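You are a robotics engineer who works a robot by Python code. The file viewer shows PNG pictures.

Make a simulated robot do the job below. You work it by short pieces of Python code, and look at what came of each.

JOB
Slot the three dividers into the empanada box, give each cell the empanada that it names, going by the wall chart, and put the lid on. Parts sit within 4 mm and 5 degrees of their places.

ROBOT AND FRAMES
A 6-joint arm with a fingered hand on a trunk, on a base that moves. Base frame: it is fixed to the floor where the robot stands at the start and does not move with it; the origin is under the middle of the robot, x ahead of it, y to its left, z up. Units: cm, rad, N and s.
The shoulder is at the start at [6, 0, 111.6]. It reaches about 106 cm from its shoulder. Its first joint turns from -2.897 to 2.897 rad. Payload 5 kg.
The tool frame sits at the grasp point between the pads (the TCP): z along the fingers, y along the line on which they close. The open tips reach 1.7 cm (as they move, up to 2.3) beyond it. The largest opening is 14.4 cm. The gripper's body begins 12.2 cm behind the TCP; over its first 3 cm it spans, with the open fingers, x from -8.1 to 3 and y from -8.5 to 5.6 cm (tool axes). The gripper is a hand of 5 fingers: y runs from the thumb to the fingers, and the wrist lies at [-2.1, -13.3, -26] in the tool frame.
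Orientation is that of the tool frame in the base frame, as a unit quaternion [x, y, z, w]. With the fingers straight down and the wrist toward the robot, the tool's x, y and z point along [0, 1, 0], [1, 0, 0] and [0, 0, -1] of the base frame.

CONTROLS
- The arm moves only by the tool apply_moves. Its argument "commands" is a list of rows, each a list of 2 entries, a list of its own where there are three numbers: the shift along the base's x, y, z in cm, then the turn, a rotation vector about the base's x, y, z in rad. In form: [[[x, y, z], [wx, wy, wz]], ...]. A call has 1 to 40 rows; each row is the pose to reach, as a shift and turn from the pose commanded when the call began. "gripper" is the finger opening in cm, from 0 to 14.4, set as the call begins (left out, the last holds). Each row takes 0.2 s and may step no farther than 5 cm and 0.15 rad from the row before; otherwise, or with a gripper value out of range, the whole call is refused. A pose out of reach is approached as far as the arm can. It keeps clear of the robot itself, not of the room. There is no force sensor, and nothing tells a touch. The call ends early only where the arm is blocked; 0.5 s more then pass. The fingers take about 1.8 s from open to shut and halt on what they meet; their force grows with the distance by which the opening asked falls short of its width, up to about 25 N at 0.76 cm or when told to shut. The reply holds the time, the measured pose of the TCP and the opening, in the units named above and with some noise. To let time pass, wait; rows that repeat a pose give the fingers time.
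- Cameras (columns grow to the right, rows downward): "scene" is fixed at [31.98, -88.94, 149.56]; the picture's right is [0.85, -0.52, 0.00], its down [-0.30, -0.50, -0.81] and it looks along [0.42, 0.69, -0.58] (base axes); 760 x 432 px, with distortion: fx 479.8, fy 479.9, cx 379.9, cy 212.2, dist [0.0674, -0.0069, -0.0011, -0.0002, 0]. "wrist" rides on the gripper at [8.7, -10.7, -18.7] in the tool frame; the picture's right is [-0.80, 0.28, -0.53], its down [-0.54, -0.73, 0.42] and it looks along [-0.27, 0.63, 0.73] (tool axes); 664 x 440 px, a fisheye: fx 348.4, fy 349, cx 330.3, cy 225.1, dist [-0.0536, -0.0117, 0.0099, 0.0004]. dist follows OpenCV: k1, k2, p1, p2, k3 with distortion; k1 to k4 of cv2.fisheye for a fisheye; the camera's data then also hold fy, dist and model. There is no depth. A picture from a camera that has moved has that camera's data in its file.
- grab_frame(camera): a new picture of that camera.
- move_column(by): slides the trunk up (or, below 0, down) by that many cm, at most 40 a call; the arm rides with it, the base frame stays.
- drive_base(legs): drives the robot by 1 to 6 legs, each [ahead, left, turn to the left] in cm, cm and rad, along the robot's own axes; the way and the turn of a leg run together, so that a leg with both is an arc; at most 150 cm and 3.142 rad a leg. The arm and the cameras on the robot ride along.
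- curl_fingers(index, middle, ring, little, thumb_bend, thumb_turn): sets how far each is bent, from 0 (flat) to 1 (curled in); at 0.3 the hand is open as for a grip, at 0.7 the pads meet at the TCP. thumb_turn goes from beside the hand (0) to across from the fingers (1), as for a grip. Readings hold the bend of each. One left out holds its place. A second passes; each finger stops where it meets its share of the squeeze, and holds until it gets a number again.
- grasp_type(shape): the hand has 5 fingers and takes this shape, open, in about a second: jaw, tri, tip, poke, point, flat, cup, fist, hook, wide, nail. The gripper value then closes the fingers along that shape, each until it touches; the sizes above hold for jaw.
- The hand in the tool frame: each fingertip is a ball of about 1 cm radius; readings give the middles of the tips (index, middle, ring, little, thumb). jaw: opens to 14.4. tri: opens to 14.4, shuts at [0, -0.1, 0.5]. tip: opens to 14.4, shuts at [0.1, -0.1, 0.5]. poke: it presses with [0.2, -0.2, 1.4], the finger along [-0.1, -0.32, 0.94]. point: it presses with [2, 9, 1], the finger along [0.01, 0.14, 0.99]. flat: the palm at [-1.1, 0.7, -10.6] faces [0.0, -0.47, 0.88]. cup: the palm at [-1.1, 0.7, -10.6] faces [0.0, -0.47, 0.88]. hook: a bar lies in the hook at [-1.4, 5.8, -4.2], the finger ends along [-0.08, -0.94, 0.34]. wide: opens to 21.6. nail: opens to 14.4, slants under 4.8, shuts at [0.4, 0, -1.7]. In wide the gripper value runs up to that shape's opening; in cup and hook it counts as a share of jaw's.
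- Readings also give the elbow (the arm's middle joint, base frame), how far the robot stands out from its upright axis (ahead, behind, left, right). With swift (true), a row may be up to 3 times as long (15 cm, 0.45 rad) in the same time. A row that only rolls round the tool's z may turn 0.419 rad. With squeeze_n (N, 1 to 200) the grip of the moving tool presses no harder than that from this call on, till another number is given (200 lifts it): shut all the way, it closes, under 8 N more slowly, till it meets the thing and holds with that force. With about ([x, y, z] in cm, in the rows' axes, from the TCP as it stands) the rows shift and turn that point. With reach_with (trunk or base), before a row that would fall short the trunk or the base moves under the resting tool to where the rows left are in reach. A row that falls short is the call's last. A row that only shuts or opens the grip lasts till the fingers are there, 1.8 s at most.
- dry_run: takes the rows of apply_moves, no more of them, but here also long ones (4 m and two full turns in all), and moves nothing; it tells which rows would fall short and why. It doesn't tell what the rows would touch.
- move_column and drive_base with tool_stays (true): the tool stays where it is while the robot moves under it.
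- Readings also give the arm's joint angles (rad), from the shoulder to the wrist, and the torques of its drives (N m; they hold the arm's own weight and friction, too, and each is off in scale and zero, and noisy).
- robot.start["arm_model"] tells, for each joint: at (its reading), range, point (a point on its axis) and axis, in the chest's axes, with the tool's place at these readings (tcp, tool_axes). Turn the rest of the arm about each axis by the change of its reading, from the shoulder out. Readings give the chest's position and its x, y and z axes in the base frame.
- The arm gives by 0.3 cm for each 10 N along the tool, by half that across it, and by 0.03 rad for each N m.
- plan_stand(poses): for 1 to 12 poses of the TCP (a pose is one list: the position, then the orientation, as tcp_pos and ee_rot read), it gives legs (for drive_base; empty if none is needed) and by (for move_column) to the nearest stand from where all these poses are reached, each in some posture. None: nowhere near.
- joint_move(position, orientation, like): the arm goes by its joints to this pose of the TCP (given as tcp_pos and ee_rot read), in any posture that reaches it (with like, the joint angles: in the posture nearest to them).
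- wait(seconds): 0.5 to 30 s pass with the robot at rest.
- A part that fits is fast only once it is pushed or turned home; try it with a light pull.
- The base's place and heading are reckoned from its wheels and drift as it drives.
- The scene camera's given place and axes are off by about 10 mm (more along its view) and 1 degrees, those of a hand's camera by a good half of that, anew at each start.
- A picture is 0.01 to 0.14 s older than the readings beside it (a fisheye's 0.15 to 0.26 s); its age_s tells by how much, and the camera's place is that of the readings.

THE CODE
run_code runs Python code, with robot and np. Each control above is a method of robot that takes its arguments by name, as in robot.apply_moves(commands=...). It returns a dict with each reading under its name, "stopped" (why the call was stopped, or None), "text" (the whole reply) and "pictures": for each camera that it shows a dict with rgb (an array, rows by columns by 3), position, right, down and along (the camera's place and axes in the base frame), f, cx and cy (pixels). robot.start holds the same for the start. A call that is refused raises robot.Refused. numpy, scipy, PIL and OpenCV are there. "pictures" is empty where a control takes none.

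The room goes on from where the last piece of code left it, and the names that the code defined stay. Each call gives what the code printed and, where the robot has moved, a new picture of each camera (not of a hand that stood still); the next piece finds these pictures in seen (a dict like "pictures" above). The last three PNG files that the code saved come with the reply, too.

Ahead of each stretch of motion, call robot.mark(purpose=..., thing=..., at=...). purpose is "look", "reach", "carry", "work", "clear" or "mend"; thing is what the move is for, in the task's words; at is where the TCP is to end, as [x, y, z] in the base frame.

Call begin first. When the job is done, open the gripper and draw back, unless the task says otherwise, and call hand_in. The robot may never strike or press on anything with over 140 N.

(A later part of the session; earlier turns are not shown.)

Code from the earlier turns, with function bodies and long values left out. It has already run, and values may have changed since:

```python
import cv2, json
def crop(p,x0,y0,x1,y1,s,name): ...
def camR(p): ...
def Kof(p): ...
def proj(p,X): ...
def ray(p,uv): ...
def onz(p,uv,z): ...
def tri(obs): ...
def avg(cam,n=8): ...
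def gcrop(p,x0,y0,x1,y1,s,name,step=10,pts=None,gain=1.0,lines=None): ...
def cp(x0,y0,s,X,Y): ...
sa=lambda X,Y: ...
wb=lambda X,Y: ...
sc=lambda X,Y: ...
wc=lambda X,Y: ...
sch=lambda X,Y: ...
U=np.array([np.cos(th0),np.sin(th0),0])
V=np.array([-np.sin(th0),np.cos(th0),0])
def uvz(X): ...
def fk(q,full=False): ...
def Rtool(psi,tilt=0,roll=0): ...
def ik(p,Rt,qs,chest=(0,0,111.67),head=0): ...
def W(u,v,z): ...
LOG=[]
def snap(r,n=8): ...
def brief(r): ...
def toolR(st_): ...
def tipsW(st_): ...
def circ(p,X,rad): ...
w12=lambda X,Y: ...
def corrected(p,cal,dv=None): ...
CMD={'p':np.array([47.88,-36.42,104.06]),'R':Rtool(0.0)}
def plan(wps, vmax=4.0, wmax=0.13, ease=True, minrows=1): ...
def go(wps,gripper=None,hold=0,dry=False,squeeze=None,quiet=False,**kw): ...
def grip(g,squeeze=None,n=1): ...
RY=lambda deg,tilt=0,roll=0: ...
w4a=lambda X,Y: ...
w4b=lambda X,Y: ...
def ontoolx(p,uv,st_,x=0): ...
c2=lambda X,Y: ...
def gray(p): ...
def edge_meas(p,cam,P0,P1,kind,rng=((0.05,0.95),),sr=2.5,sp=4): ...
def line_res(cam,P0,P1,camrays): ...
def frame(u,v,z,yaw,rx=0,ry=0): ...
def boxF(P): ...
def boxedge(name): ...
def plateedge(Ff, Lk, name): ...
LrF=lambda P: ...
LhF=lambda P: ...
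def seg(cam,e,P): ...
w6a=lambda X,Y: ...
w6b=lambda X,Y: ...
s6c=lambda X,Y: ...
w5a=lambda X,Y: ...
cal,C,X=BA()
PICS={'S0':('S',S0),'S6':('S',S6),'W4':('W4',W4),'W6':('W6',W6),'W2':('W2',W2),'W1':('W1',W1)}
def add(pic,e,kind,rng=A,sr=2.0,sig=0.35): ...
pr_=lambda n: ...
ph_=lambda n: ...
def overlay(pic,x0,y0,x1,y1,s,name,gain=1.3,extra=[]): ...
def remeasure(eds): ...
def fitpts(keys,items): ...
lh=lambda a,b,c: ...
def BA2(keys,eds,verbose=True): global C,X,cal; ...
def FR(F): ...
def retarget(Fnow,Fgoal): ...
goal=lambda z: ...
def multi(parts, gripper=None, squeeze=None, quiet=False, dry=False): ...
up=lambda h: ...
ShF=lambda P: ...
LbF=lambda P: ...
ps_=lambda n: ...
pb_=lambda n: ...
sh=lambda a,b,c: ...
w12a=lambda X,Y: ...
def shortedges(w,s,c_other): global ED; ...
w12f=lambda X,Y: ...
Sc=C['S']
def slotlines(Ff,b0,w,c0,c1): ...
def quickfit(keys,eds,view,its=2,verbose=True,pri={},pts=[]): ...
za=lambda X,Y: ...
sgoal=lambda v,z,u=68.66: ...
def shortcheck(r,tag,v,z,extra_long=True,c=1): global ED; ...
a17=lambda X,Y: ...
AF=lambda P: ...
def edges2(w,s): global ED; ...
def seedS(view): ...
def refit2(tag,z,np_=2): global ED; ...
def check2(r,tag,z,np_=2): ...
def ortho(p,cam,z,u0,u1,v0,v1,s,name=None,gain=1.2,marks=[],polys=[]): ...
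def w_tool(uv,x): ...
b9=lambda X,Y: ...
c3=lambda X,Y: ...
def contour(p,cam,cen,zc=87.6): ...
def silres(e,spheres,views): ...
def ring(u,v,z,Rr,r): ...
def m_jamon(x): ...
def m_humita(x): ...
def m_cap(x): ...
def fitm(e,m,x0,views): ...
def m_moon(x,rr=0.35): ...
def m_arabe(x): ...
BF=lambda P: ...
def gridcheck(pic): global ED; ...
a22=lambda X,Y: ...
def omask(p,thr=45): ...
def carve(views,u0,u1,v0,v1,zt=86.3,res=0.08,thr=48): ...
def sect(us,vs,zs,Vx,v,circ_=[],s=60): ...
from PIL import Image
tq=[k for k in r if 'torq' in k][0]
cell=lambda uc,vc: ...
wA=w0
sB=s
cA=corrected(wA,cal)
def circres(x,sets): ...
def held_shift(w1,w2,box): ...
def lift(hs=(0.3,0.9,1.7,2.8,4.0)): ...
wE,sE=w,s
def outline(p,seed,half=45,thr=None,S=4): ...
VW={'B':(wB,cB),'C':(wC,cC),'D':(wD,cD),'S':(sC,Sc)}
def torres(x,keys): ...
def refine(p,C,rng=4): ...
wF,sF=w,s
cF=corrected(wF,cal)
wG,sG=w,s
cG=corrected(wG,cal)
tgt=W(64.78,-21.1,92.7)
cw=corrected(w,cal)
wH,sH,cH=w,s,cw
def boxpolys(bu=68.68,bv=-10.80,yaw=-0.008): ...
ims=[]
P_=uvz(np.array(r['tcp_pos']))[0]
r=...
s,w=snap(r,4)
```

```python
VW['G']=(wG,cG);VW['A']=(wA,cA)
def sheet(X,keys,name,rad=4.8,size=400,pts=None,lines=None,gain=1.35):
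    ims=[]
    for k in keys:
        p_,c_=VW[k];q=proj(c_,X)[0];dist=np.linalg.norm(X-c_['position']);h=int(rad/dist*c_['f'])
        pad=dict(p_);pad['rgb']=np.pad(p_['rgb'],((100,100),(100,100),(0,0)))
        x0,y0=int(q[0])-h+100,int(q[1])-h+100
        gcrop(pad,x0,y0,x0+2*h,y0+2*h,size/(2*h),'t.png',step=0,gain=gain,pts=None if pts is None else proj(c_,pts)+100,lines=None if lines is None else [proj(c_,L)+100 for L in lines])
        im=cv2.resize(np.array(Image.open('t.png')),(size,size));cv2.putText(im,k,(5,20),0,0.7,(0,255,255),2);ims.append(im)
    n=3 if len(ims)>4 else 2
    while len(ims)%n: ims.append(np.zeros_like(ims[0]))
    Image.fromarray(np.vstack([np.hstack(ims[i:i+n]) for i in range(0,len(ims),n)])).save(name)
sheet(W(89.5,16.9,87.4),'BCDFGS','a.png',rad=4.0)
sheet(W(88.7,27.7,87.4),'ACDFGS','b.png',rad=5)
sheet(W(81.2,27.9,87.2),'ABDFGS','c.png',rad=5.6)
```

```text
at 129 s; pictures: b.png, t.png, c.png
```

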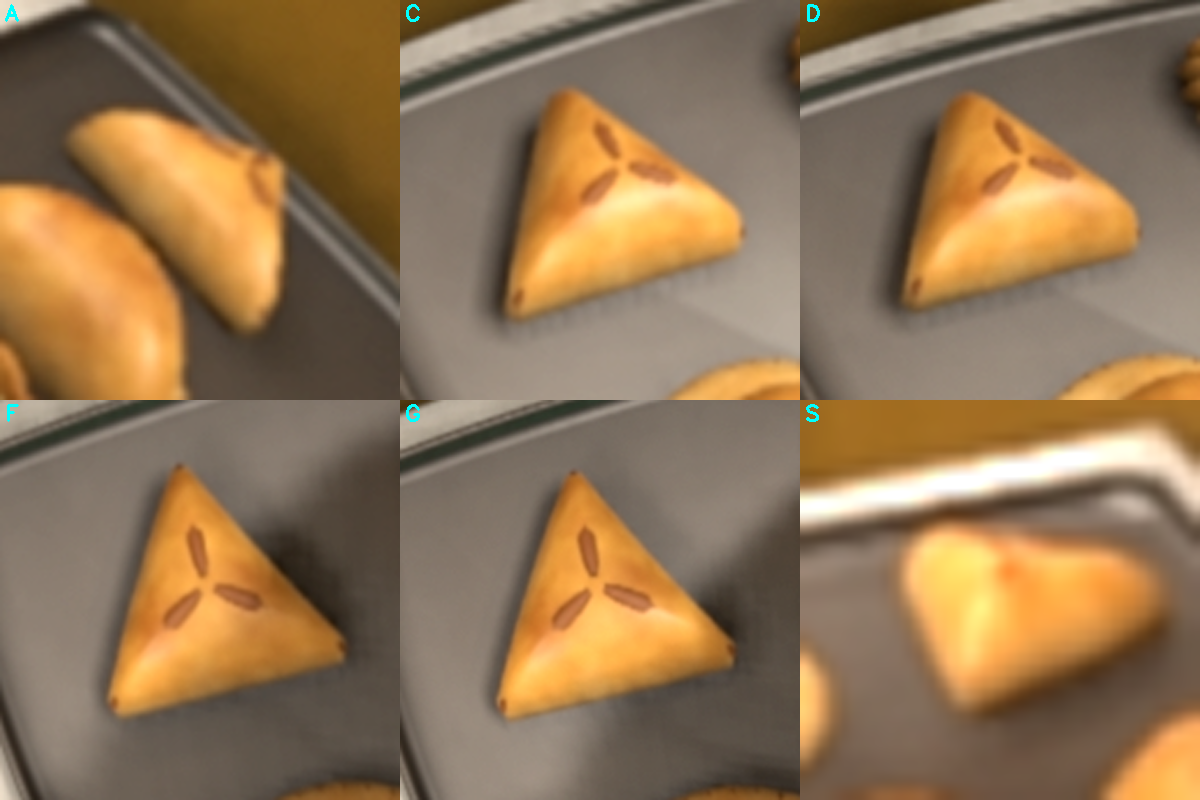

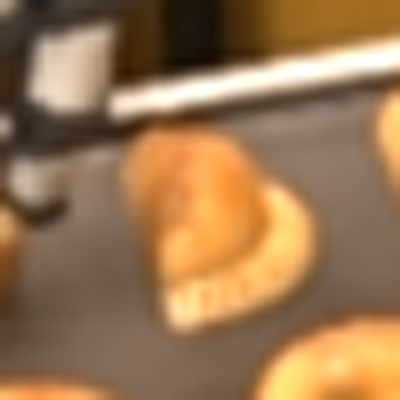

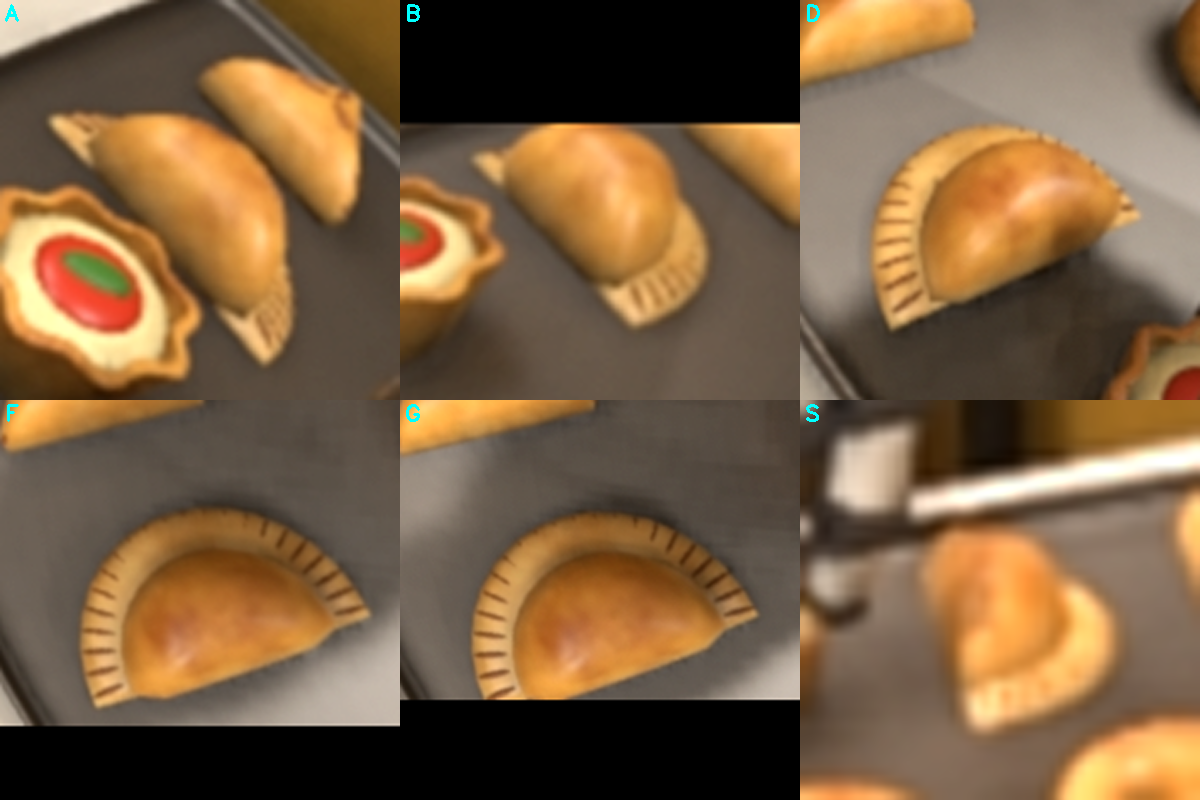

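View a.png

```text
The path a.png is not an absolute path, it should start with `/`. Maybe you meant /a.png?
```

```python
import os;print(os.getcwd())
sheet(W(89.5,16.9,87.4),'BCDFGS','a.png',rad=4.0)
ortho(wF,cF,86.6,76,96,12,35,50,'o.png',gain=1.4)
```

```text
/workdir/runs/start0
at 129 s; pictures: t.png, a.png, o.png
```

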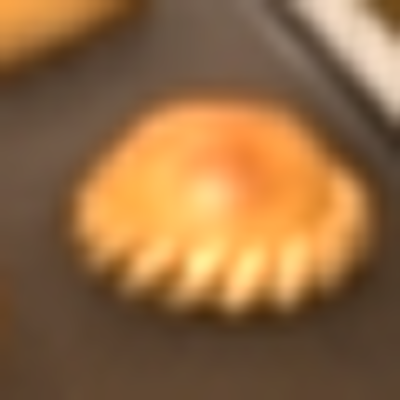

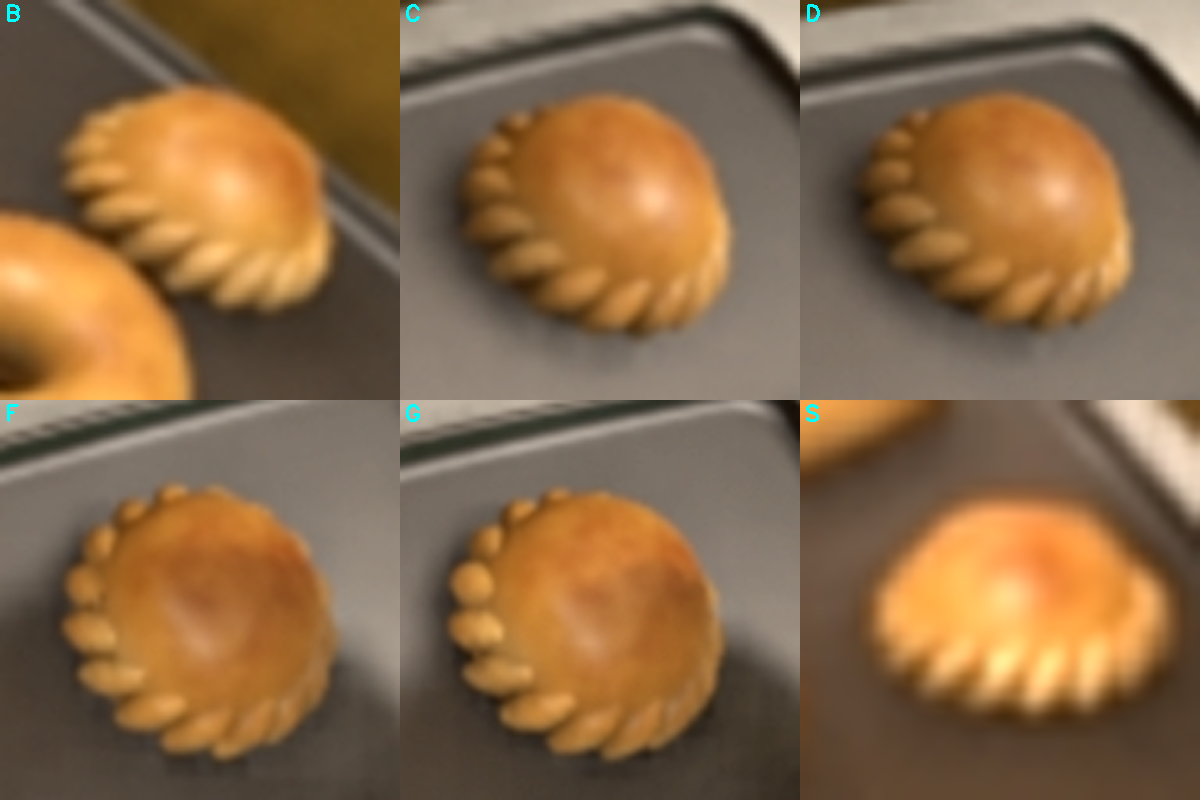

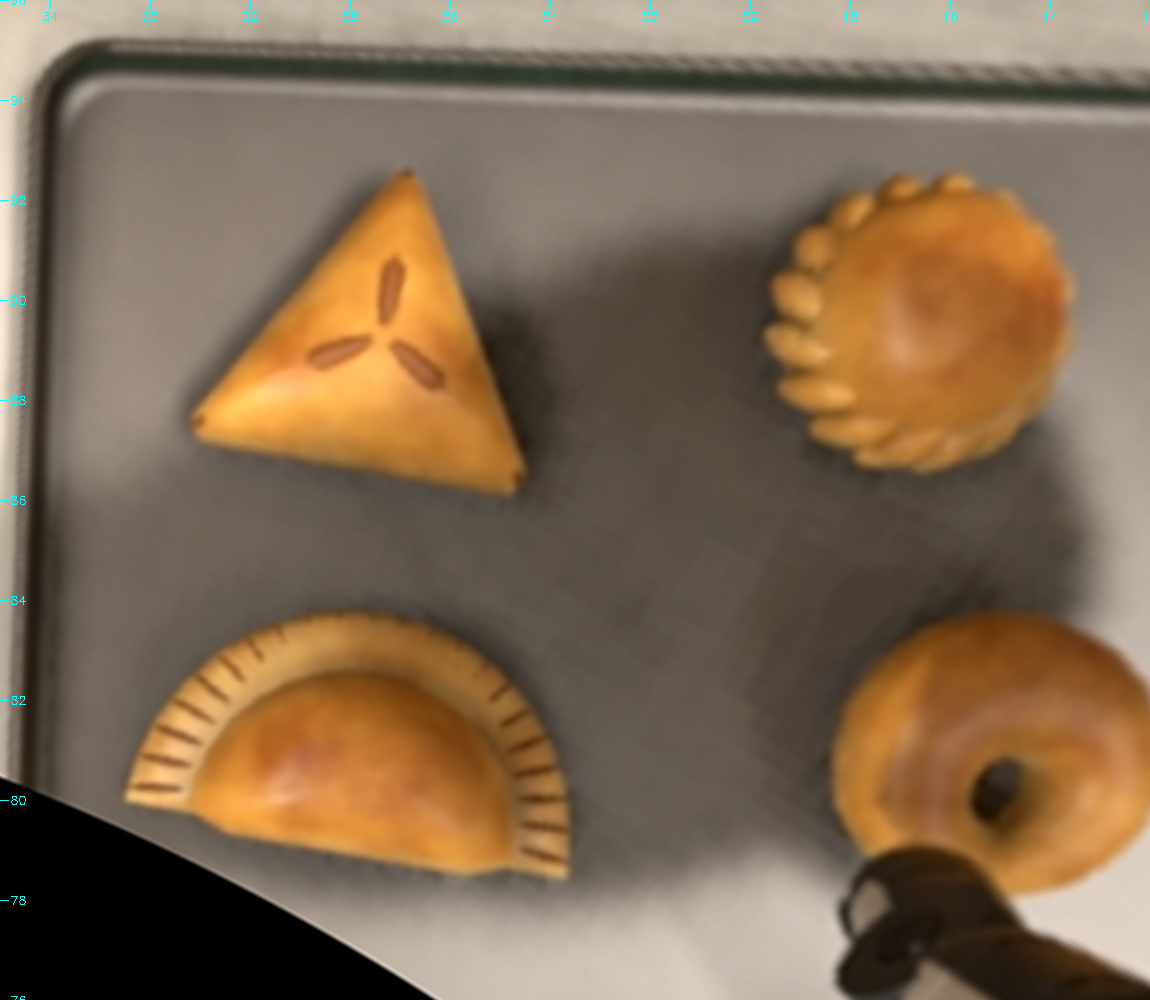

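```python
for i in range(33,40):
    st=LOG[i][1]['state'];print(i,st['gripper_width'],st['fingertips'][0],st['fingertips'][4],st['bend'])
# wall switch position and hand camera size
def onwall(c_,q,u=96.7):
    v=ray(c_,np.array(q,float))[0];t=(u-c_['position']@U)/(v@U);return uvz(c_['position']+t*v)[0]
for q in ((419,3),(440,10),(438,52),(418,43)): print('switch',onwall(Sc,q).round(1))
st=wG['state'];Rm=toolR(st);P=np.array(st['tcp_pos'])
cam=P+Rm@np.array([8.7,-10.7,-18.7])
gcrop(sG,300,30,400,130,9,'a.png',pts=proj(Sc,np.array([cam,cam+2*U,cam+3*U])))
for nm,p,Rr in (('humita',W(89.45,16.83,86.05),RY(-60)),('arabe',W(88.4,28.4,86.2),RY(-70)),('arabe roll',W(88.4,28.4,86.2),RY(-70,0,4)),('pollo',W(81.15,27.5,86.0),RY(-10))):
    print(nm,'cam',uvz(p+Rr@np.array([8.7,-10.7,-18.7]))[0].round(1),'knuckle',uvz(p+Rr@np.array([2.2,7.2,-4]))[0].round(1))
    go([(W(70,-5,96),RY(-58)),(p+[0,0,8],Rr),(p,Rr)],dry=True)
# nail-shape side view when the carne was let go
gcrop(sB,275,165,345,220,14,'b.png',gain=1.5,pts=proj(Sc,tipsW(sB['state'])[[0,4]]))
```

```text
33 5.36 [0.1, 3.68, -1.13] [0.15, -3.82, -1.17] [0.62, 0.93, 0.95, 0.96, 0.47, 1.0]
34 4.41 [0.18, 3.4, -1.46] [0.19, -3.52, -1.77] [0.66, 0.93, 0.95, 0.96, 0.48, 1.0]
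35 4.51 [0.17, 3.52, -1.5] [0.19, -3.52, -1.77] [0.66, 0.93, 0.95, 0.96, 0.48, 1.0]
36 4.28 [0.19, 3.24, -1.69] [0.26, -3.06, -1.84] [0.68, 1.0, 1.0, 1.0, 0.48, 1.0]
37 4.28 [0.19, 3.24, -1.69] [0.26, -3.06, -1.84] [0.68, 1.0, 1.0, 1.0, 0.48, 1.0]
38 4.28 [0.19, 3.24, -1.69] [0.26, -3.06, -1.84] [0.68, 1.0, 1.0, 1.0, 0.48, 1.0]
39 5.16 [0.09, 3.6, -1.19] [0.12, -3.57, -1.42] [0.62, 0.95, 0.98, 0.99, 0.45, 1.0]
switch [ 96.7  19.  122.7]
switch [ 96.7   9.5 123.4]
switch [ 96.7   9.  115. ]
switch [ 96.7  18.5 114.3]
humita cam [ 91.6  30.4 104.8] knuckle [95.  11.7 90. ]
16 every row is in reach
fingertips at the last pose, as now bent (base frame): [[92.5, 0.4, 85.5], [89.7, 4.1, 93.0], [87.3, 3.7, 94.3], [85.7, 3.2, 95.2], [89.5, 7.9, 85.7]]
arabe cam [ 92.9  41.4 104.9] knuckle [92.9 22.4 90.2]
18 would fall short: row 15 (row 15: the arm is stretched; short by 0.5 cm and 0.0 rad; another posture of the arm reaches the last pose; with reach_with the robot looks for a place from which the rows are in reach)
fingertips at the last pose, as now bent (base frame): [[92.4, 11.8, 85.6], [90.3, 16.0, 93.1], [87.8, 16.0, 94.4], [86.3, 15.7, 95.3], [90.7, 19.7, 85.8]]
arabe roll cam [ 91.7  41.  105.5] knuckle [92.7 22.3 90.3]
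18 every row is in reach
fingertips at the last pose, as now bent (base frame): [[92.4, 11.8, 85.6], [89.8, 15.9, 93.0], [87.3, 15.8, 94.1], [85.6, 15.6, 94.9], [90.8, 19.7, 85.8]]
pollo cam [ 72.1  37.9 104.7] knuckle [88.6 28.4 90. ]
17 every row is in reach
fingertips at the last pose, as now bent (base frame): [[88.1, 14.6, 85.4], [83.4, 14.9, 92.9], [82.2, 12.7, 94.2], [81.6, 11.3, 95.1], [80.4, 17.1, 85.6]]
at 129 s; pictures: scene, wrist, a.png, b.png
```

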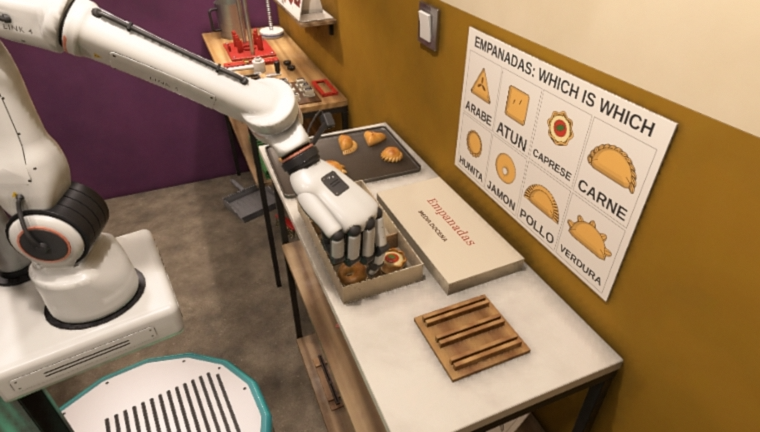

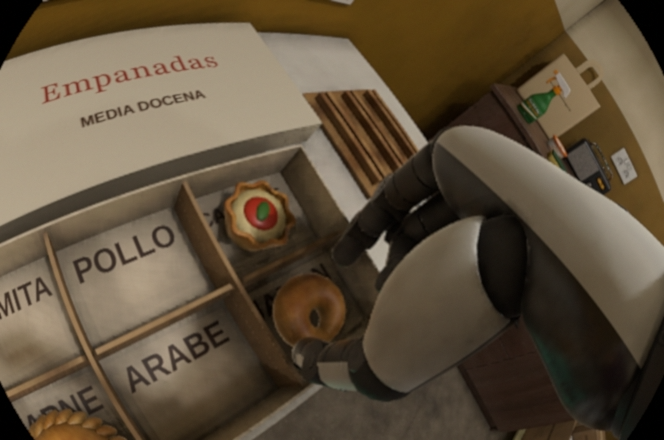

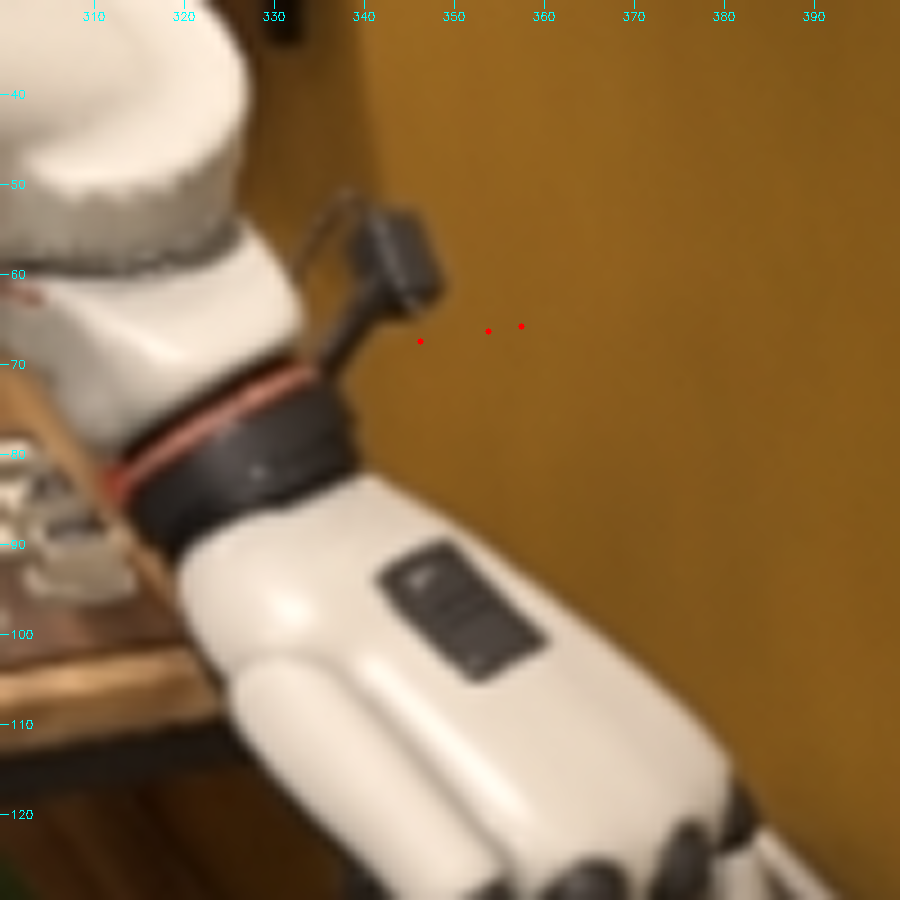

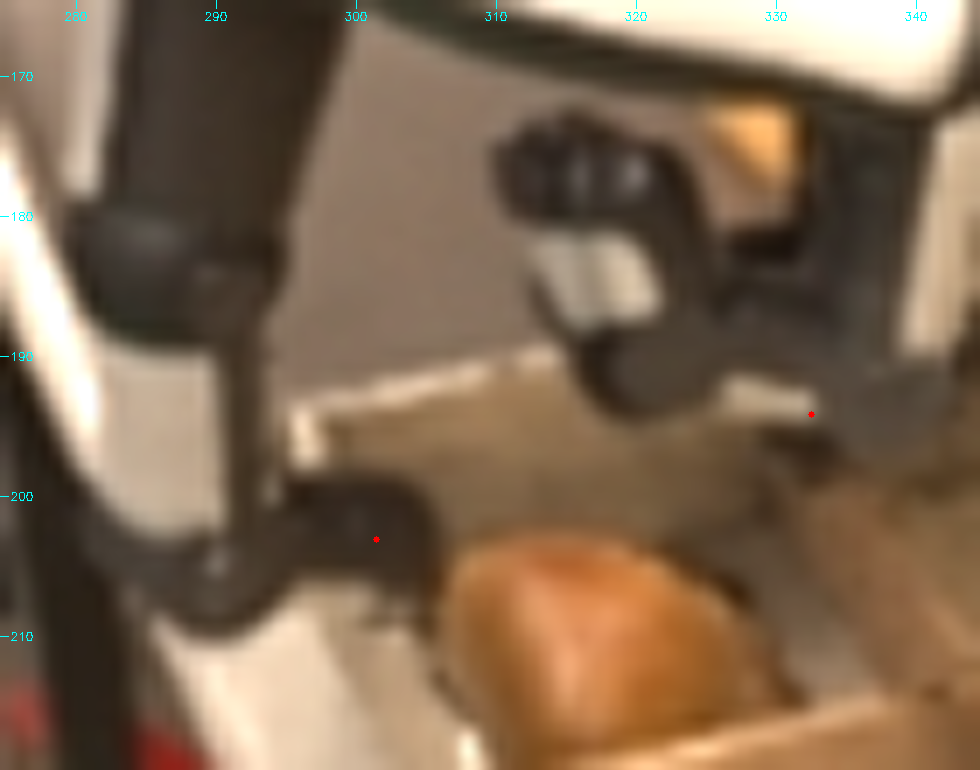

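```python
robot.mark(purpose='clear',thing='jamon empanada (ring)',at=[float(x) for x in W(65.3,-20,94.2)])
r=multi([([(W(64.78,-20.93,92.6),RY(-58)),(W(65.3,-20,94.2),RY(-58))],dict(vmax=2.5))],quiet=True)
r=robot.grasp_type(shape='nail')
robot.mark(purpose='reach',thing='humita empanada',at=[float(x) for x in W(89.25,16.77,86.05)])
r=multi([([(W(72,-9,94.8),RY(-58.5)),(W(86.5,14,93.6),RY(-60)),(W(89.15,16.75,90.0),RY(-60))],dict(vmax=4))],gripper=5.15)
s,w=snap(r,6)
print(r[tq],uvz(tipsW(r)).round(2).tolist())
wI,sI=w,s;cI=corrected(wI,cal);VW['I']=(wI,cI)
gcrop(w,230,200,430,400,4,'w.png',gain=1.5)
circ=lambda u,v,r_:[(u+r_*np.cos(a),v+r_*np.sin(a)) for a in np.linspace(0,2*np.pi,60)]
ortho(wI,cI,86.75,83,96,11,33,50,'o.png',gain=1.5,polys=[circ(89.45,16.83,2.87),[(86.25,24.55),(87.4,31.15),(92.55,26.85),(86.25,24.55)]])
PICS['g3']=('S',s);gridcheck('g3')
```

```text
{'stopped': None, 'time_s': 134.4, 'tcp_pos': [90.81, 4.32, 89.81], 'ee_rot': [0.982, 0.19, -0.002, 0.001], 'gripper_width': 5.16, 'joint angles': [-0.271, 0.702, 0.0, 1.112, -1.127, 1.562, 1.169], 'robot x, y, heading': [13.12, -2.12, -0.005], 'chest position': [13.67, -1.93, 97.55]}
tips [[0.16, 3.64, -1.28], [-1.21, -0.53, -6.63], [-3.66, -0.96, -7.77], [-5.16, -1.22, -8.82], [0.16, -3.75, -1.48]] [0.64, 0.93, 0.95, 0.96, 0.48, 1.0]
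uvz [89.3  17.07 89.81] err [ 0.19  0.3  -0.19] [-0.0027, 0.0035, 0.0] 13 rows
[0.93, -35.88, -1.59, -15.3, -2.32, -1.05, 0.14] [[91.26, 14.0, 91.09], [88.0, 16.95, 96.44], [85.67, 16.1, 97.59], [84.24, 15.58, 98.65], [87.56, 20.4, 91.28]]
{'bu': np.float64(68.68), 'bv': np.float64(-10.813), 'byaw': np.float64(-0.007), 'Av': np.float64(-5.607), 'Ayaw': np.float64(-0.0), 'Az': np.float64(-0.0), 'Bv': np.float64(-15.763), 'Byaw': np.float64(0.016), 'Bz': np.float64(0.01), 'Lbu': np.float64(68.687), 'Lbyaw': np.float64(-0.008)}
at 134 s; pictures: scene, wrist, w.png, o.png
```

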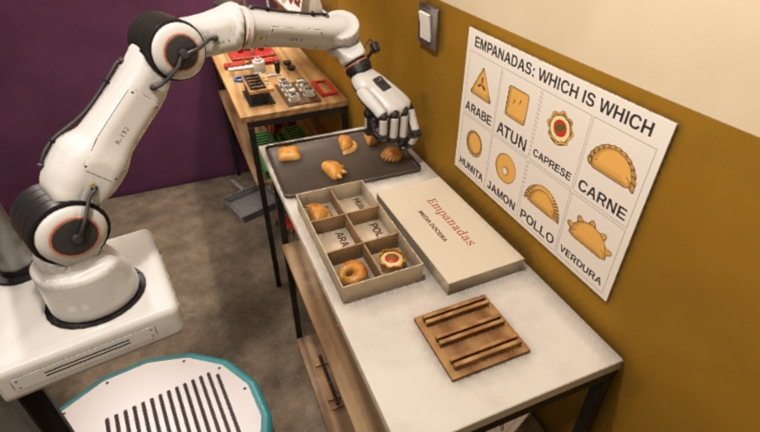

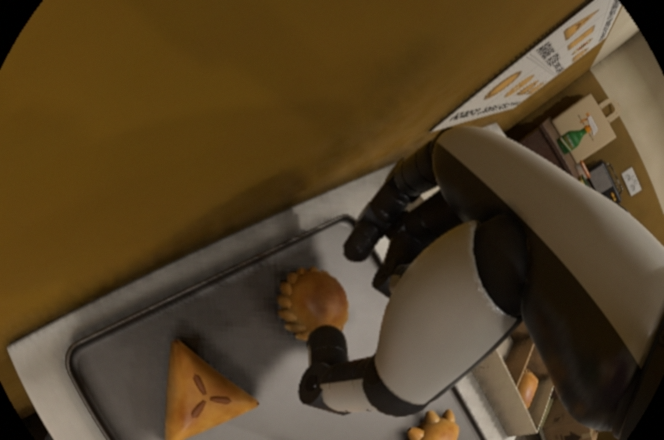

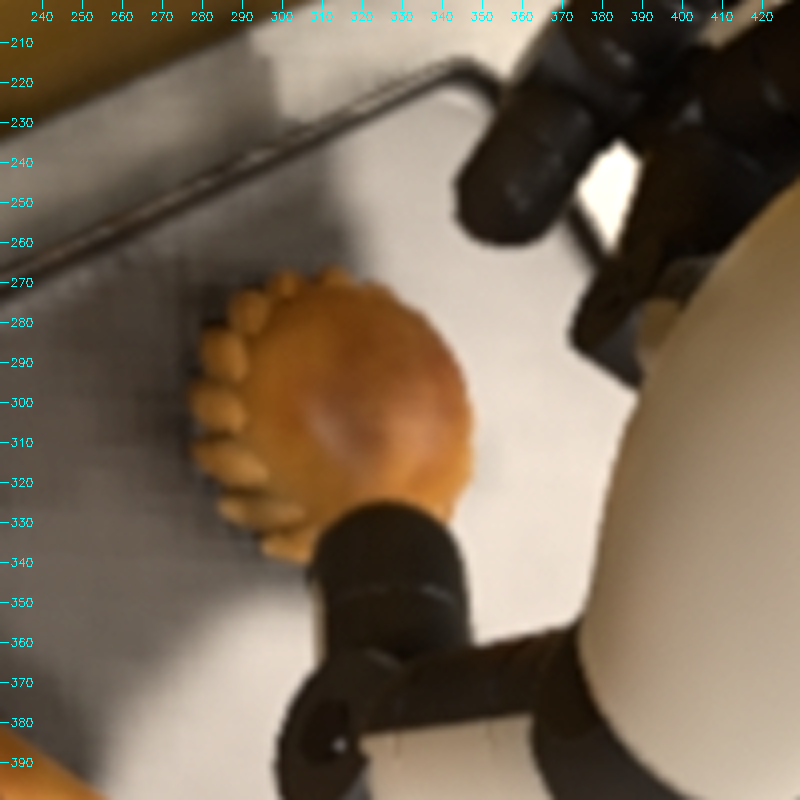

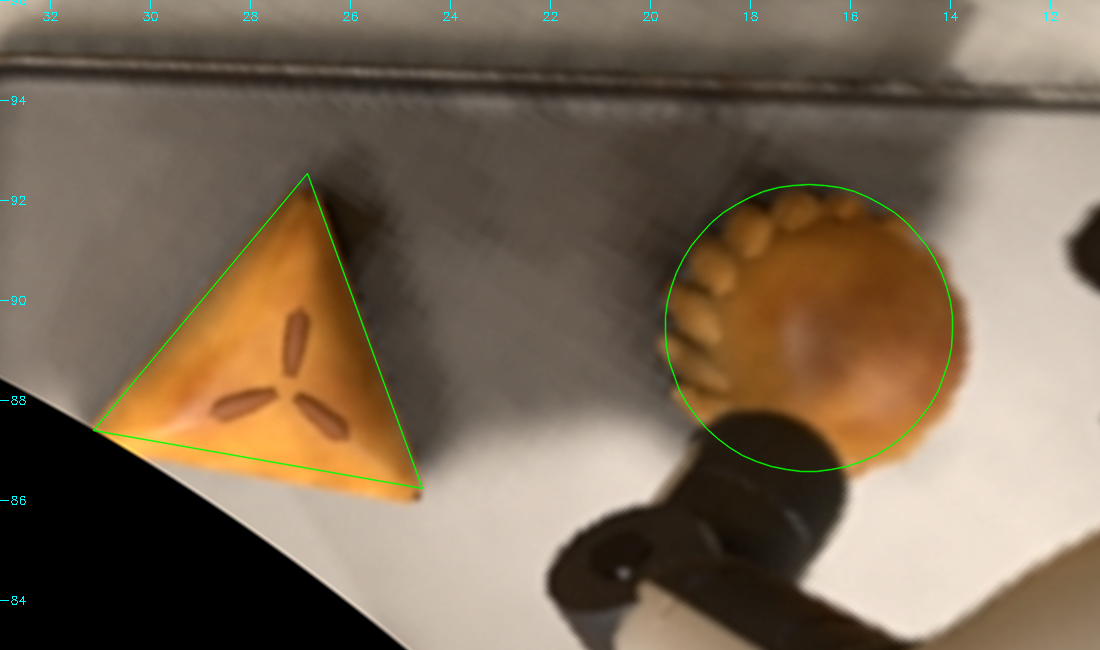

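```python
q_free=r[tq]
r=go([(W(88.95,16.53,86.45),RY(-60))],vmax=1.2)
T=uvz(tipsW(r));print(q_free,r[tq],T.round(2).tolist(),'mid',((T[0]+T[4])/2).round(2))
s,w=snap(r,4)
gcrop(w,250,190,430,400,4,'w.png',gain=1.7)
gcrop(s,350,110,430,180,12,'s.png',gain=1.2,pts=proj(Sc,tipsW(r)[[0,4]]))
cw=corrected(w,cal)
ortho(w,cw,86.75,84,95,11,23,60,'o.png',gain=1.7,polys=[circ(89.27,16.87,2.87)],marks=T[[0,4],:2])
```

```text
{'stopped': None, 'time_s': 135.7, 'tcp_pos': [90.49, 4.0, 86.32], 'ee_rot': [0.982, 0.191, -0.002, 0.001], 'gripper_width': 5.16, 'joint angles': [-0.265, 0.71, 0.0, 1.183, -1.11, 1.477, 1.25], 'robot x, y, heading': [13.13, -2.12, -0.005], 'chest position': [13.66, -1.93, 97.55]}
tips [[0.16, 3.64, -1.28], [-1.21, -0.53, -6.63], [-3.66, -0.96, -7.77], [-5.16, -1.22, -8.82], [0.11, -3.86, -1.59]] [0.63, 0.93, 0.95, 0.96, 0.48, 1.0]
uvz [89.02 16.71 86.32] err [ 0.1   0.17 -0.13] [-0.0027, 0.0035, 0.002] 5 rows
[0.93, -35.88, -1.59, -15.3, -2.32, -1.05, 0.14] [1.12, -36.07, -1.27, -14.59, -2.36, -0.83, 0.1] [[90.99, 13.65, 87.6], [87.73, 16.58, 92.95], [85.4, 15.73, 94.1], [83.98, 15.2, 95.16], [87.19, 20.11, 87.9]] mid [89.09 16.88 87.75]
at 136 s; pictures: scene, wrist, w.png, s.png, o.png
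```

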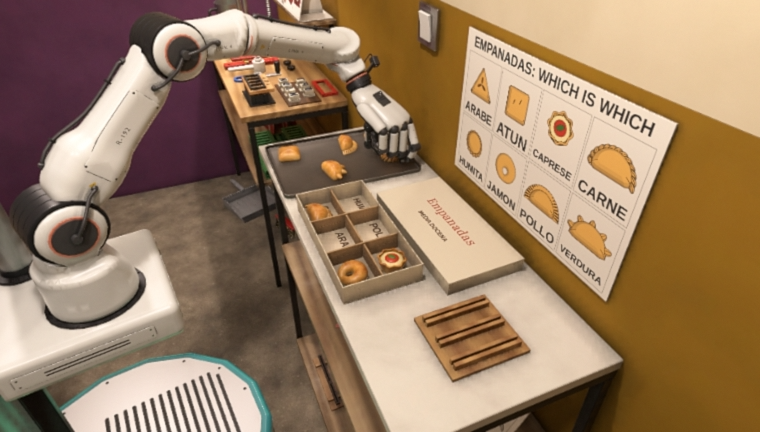

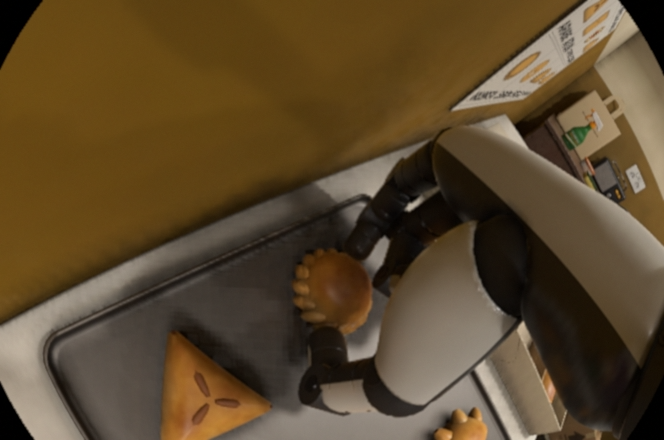

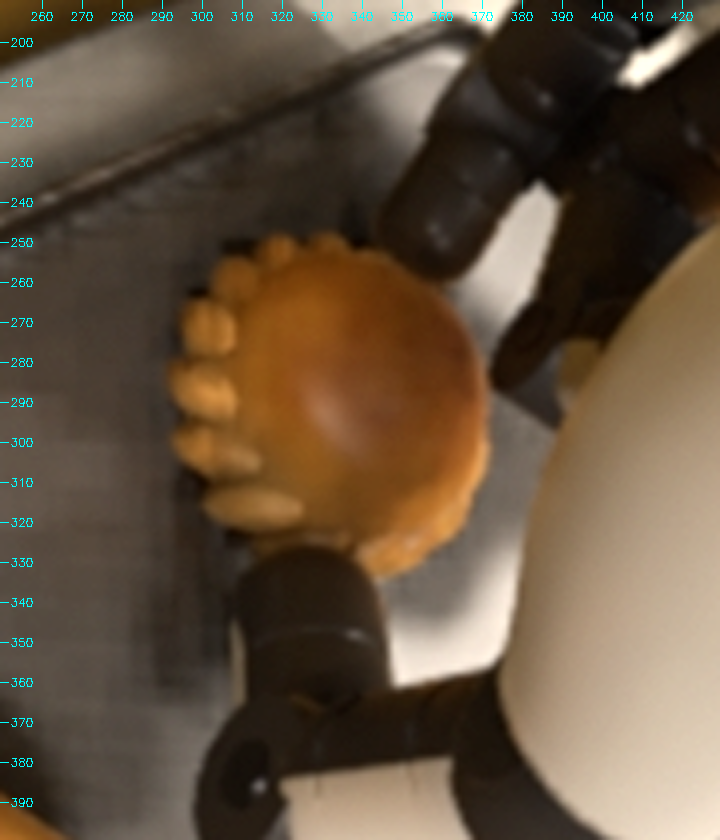

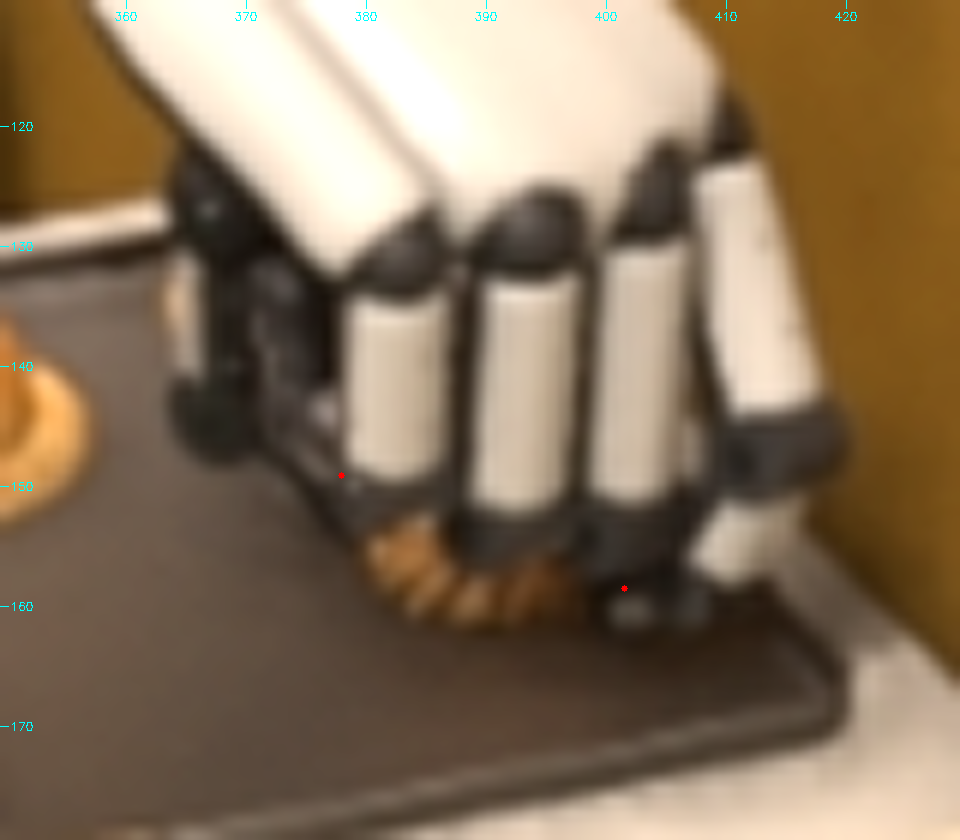

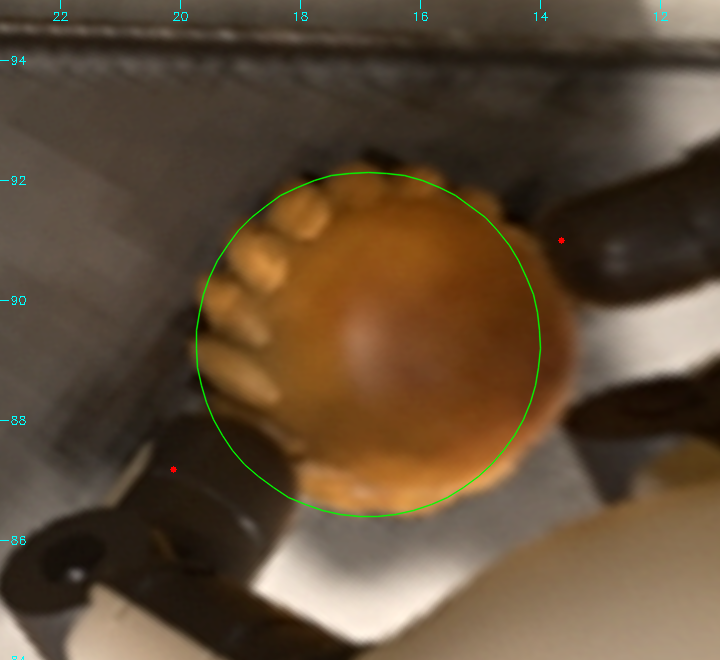

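```python
def close_sink(du,dv,dz,squeeze=8,fr=(0.4,0.8,1,1)):
    D=du*U+dv*V+np.array([0,0,dz])
    r=robot.apply_moves(commands=[[(D*f).round(3).tolist(),[0,0,0]] for f in fr],gripper=0,squeeze_n=squeeze);CMD['p']=CMD['p']+D
    brief(r);print(r[tq])
    r=robot.wait(seconds=1.0);brief(r);print(uvz(np.array(r['tcp_pos'])),r[tq],uvz(tipsW(r))[[0,4]].round(2).tolist());return r
r=close_sink(0.12,0.03,-0.32)
s,w=snap(r,4)
wJ,sJ=w,s;cJ=corrected(wJ,cal);VW['J']=(wJ,cJ)
gcrop(w,250,190,430,400,4,'w.png',gain=1.7)
gcrop(s,350,110,430,180,12,'s.png',gain=1.2)
```

```text
{'stopped': None, 'time_s': 137.1, 'tcp_pos': [90.64, 3.76, 86.18], 'ee_rot': [0.982, 0.19, -0.001, 0.001], 'gripper_width': 5.08, 'joint angles': [-0.265, 0.714, 0.0, 1.182, -1.11, 1.475, 1.253], 'robot x, y, heading': [13.12, -2.12, -0.005], 'chest position': [13.64, -1.93, 97.55]}
tips [[0.11, 3.35, -1.27], [-1.28, -0.49, -8.08], [-3.46, -0.81, -9.12], [-5.21, -0.88, -9.92], [0.08, -3.63, -1.54]] [0.65, 1.0, 1.0, 1.0, 0.47, 1.0]
[0.89, -33.9, -1.73, -14.57, -2.1, -1.09, 0.12]
{'stopped': None, 'time_s': 138.1, 'tcp_pos': [90.64, 3.76, 86.18], 'ee_rot': [0.982, 0.19, -0.001, 0.001], 'gripper_width': 5.08, 'joint angles': [-0.265, 0.714, 0.0, 1.182, -1.11, 1.475, 1.253], 'robot x, y, heading': [13.13, -2.12, -0.005], 'chest position': [13.65, -1.93, 97.55]}
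tips [[0.11, 3.35, -1.27], [-1.19, -0.24, -8.26], [-3.52, -0.56, -9.22], [-5.18, -0.82, -9.99], [0.08, -3.63, -1.54]] [0.65, 1.0, 1.0, 1.0, 0.47, 1.0]
[[89.21 16.49 86.18]] [0.83, -33.9, -1.37, -14.43, -2.19, -0.98, 0.1] [[90.98, 13.65, 87.46], [87.46, 19.68, 87.71]]
at 138 s; pictures: scene, wrist, w.png, s.png
```

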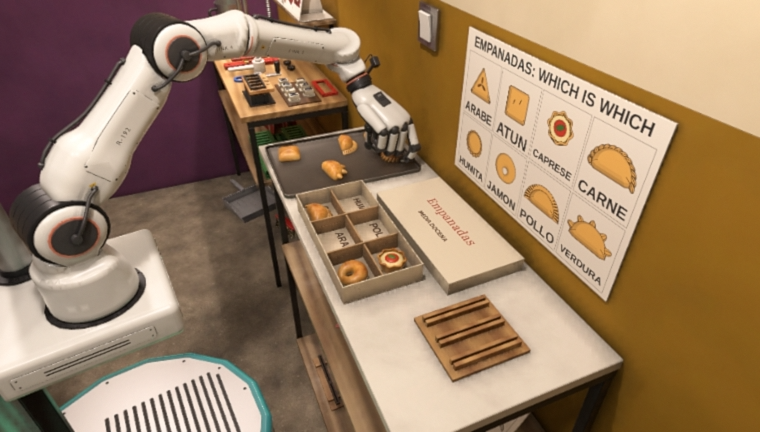

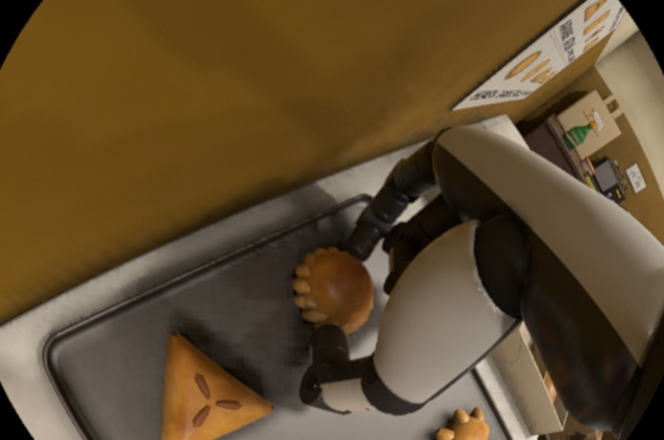

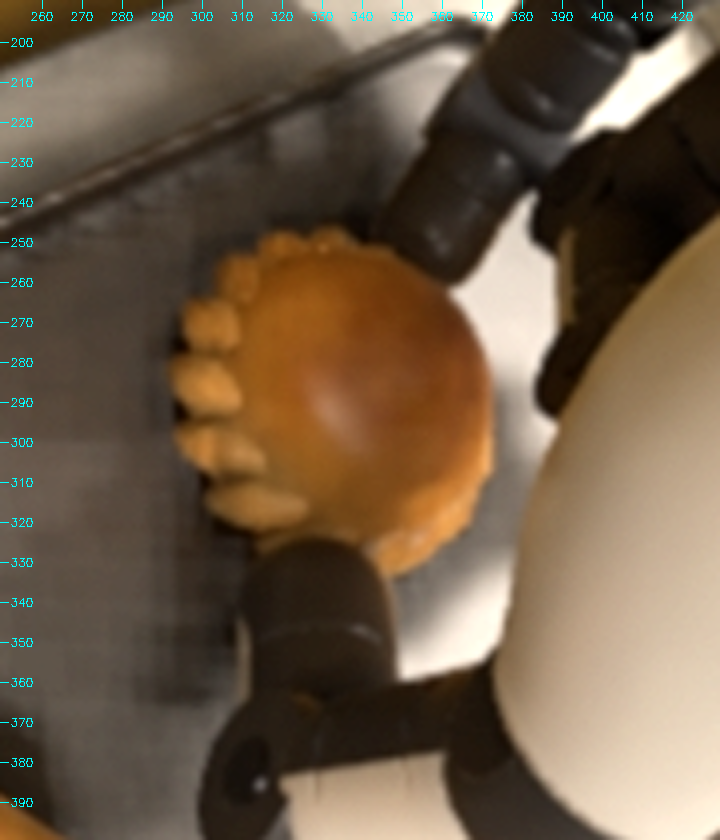

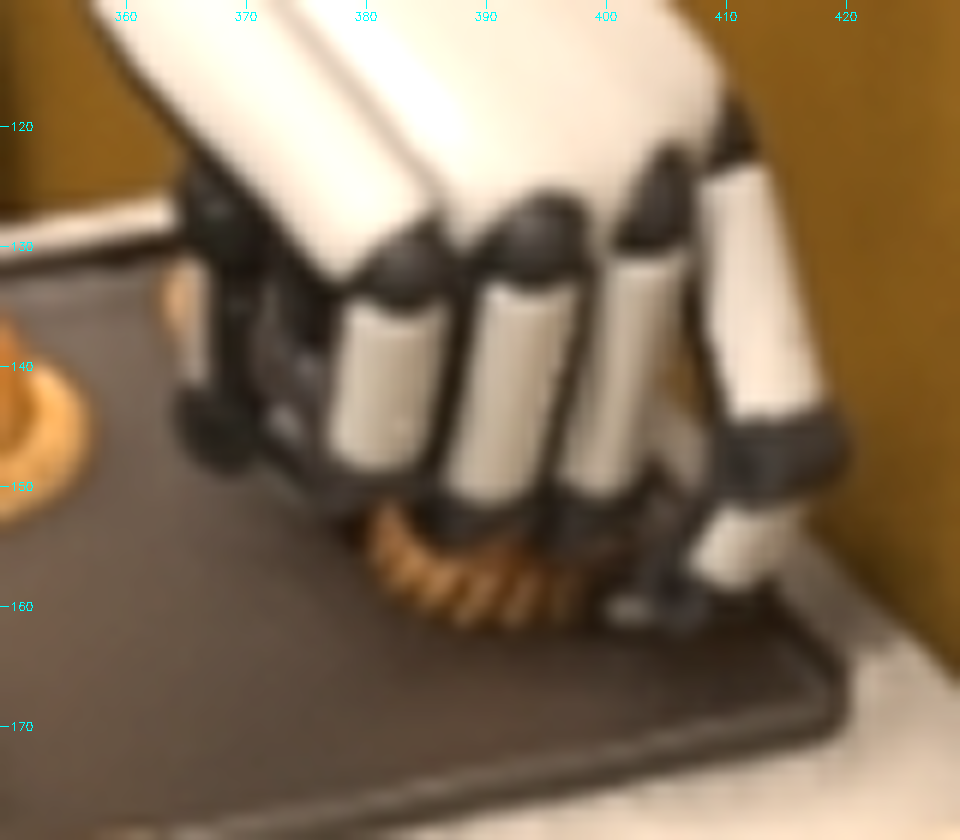

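```python
robot.mark(purpose='carry',thing='humita empanada',at=[float(x) for x in W(72.55,-0.5,90.0)])
r=lift((0.25,0.6,1.2,2.0))
s,w=snap(r,4)
print(held_shift(wJ,w,(292,248,375,335)),r[tq])
gcrop(w,250,190,430,400,4,'w.png',gain=1.7)
gcrop(s,350,110,430,180,12,'s.png',gain=1.2)
```

```text
{'stopped': None, 'time_s': 139.2, 'tcp_pos': [90.39, 3.89, 88.1], 'ee_rot': [0.982, 0.191, -0.002, 0.001], 'gripper_width': 5.0, 'joint angles': [-0.264, 0.7, 0.0, 1.161, -1.115, 1.51, 1.213], 'robot x, y, heading': [13.13, -2.12, -0.005], 'chest position': [13.67, -1.93, 97.54]}
tips [[0.2, 3.24, -1.36], [-1.18, -0.32, -8.18], [-3.62, -0.59, -9.22], [-5.31, -0.77, -9.9], [0.12, -3.33, -1.55]] [0.67, 1.0, 1.0, 1.0, 0.47, 1.0]
(np.int64(-8), np.int64(0), 0.7470544576644897) [1.25, -36.68, -1.9, -15.97, -2.48, -0.81, 0.04]
at 139 s; pictures: scene, wrist, w.png, s.png
```

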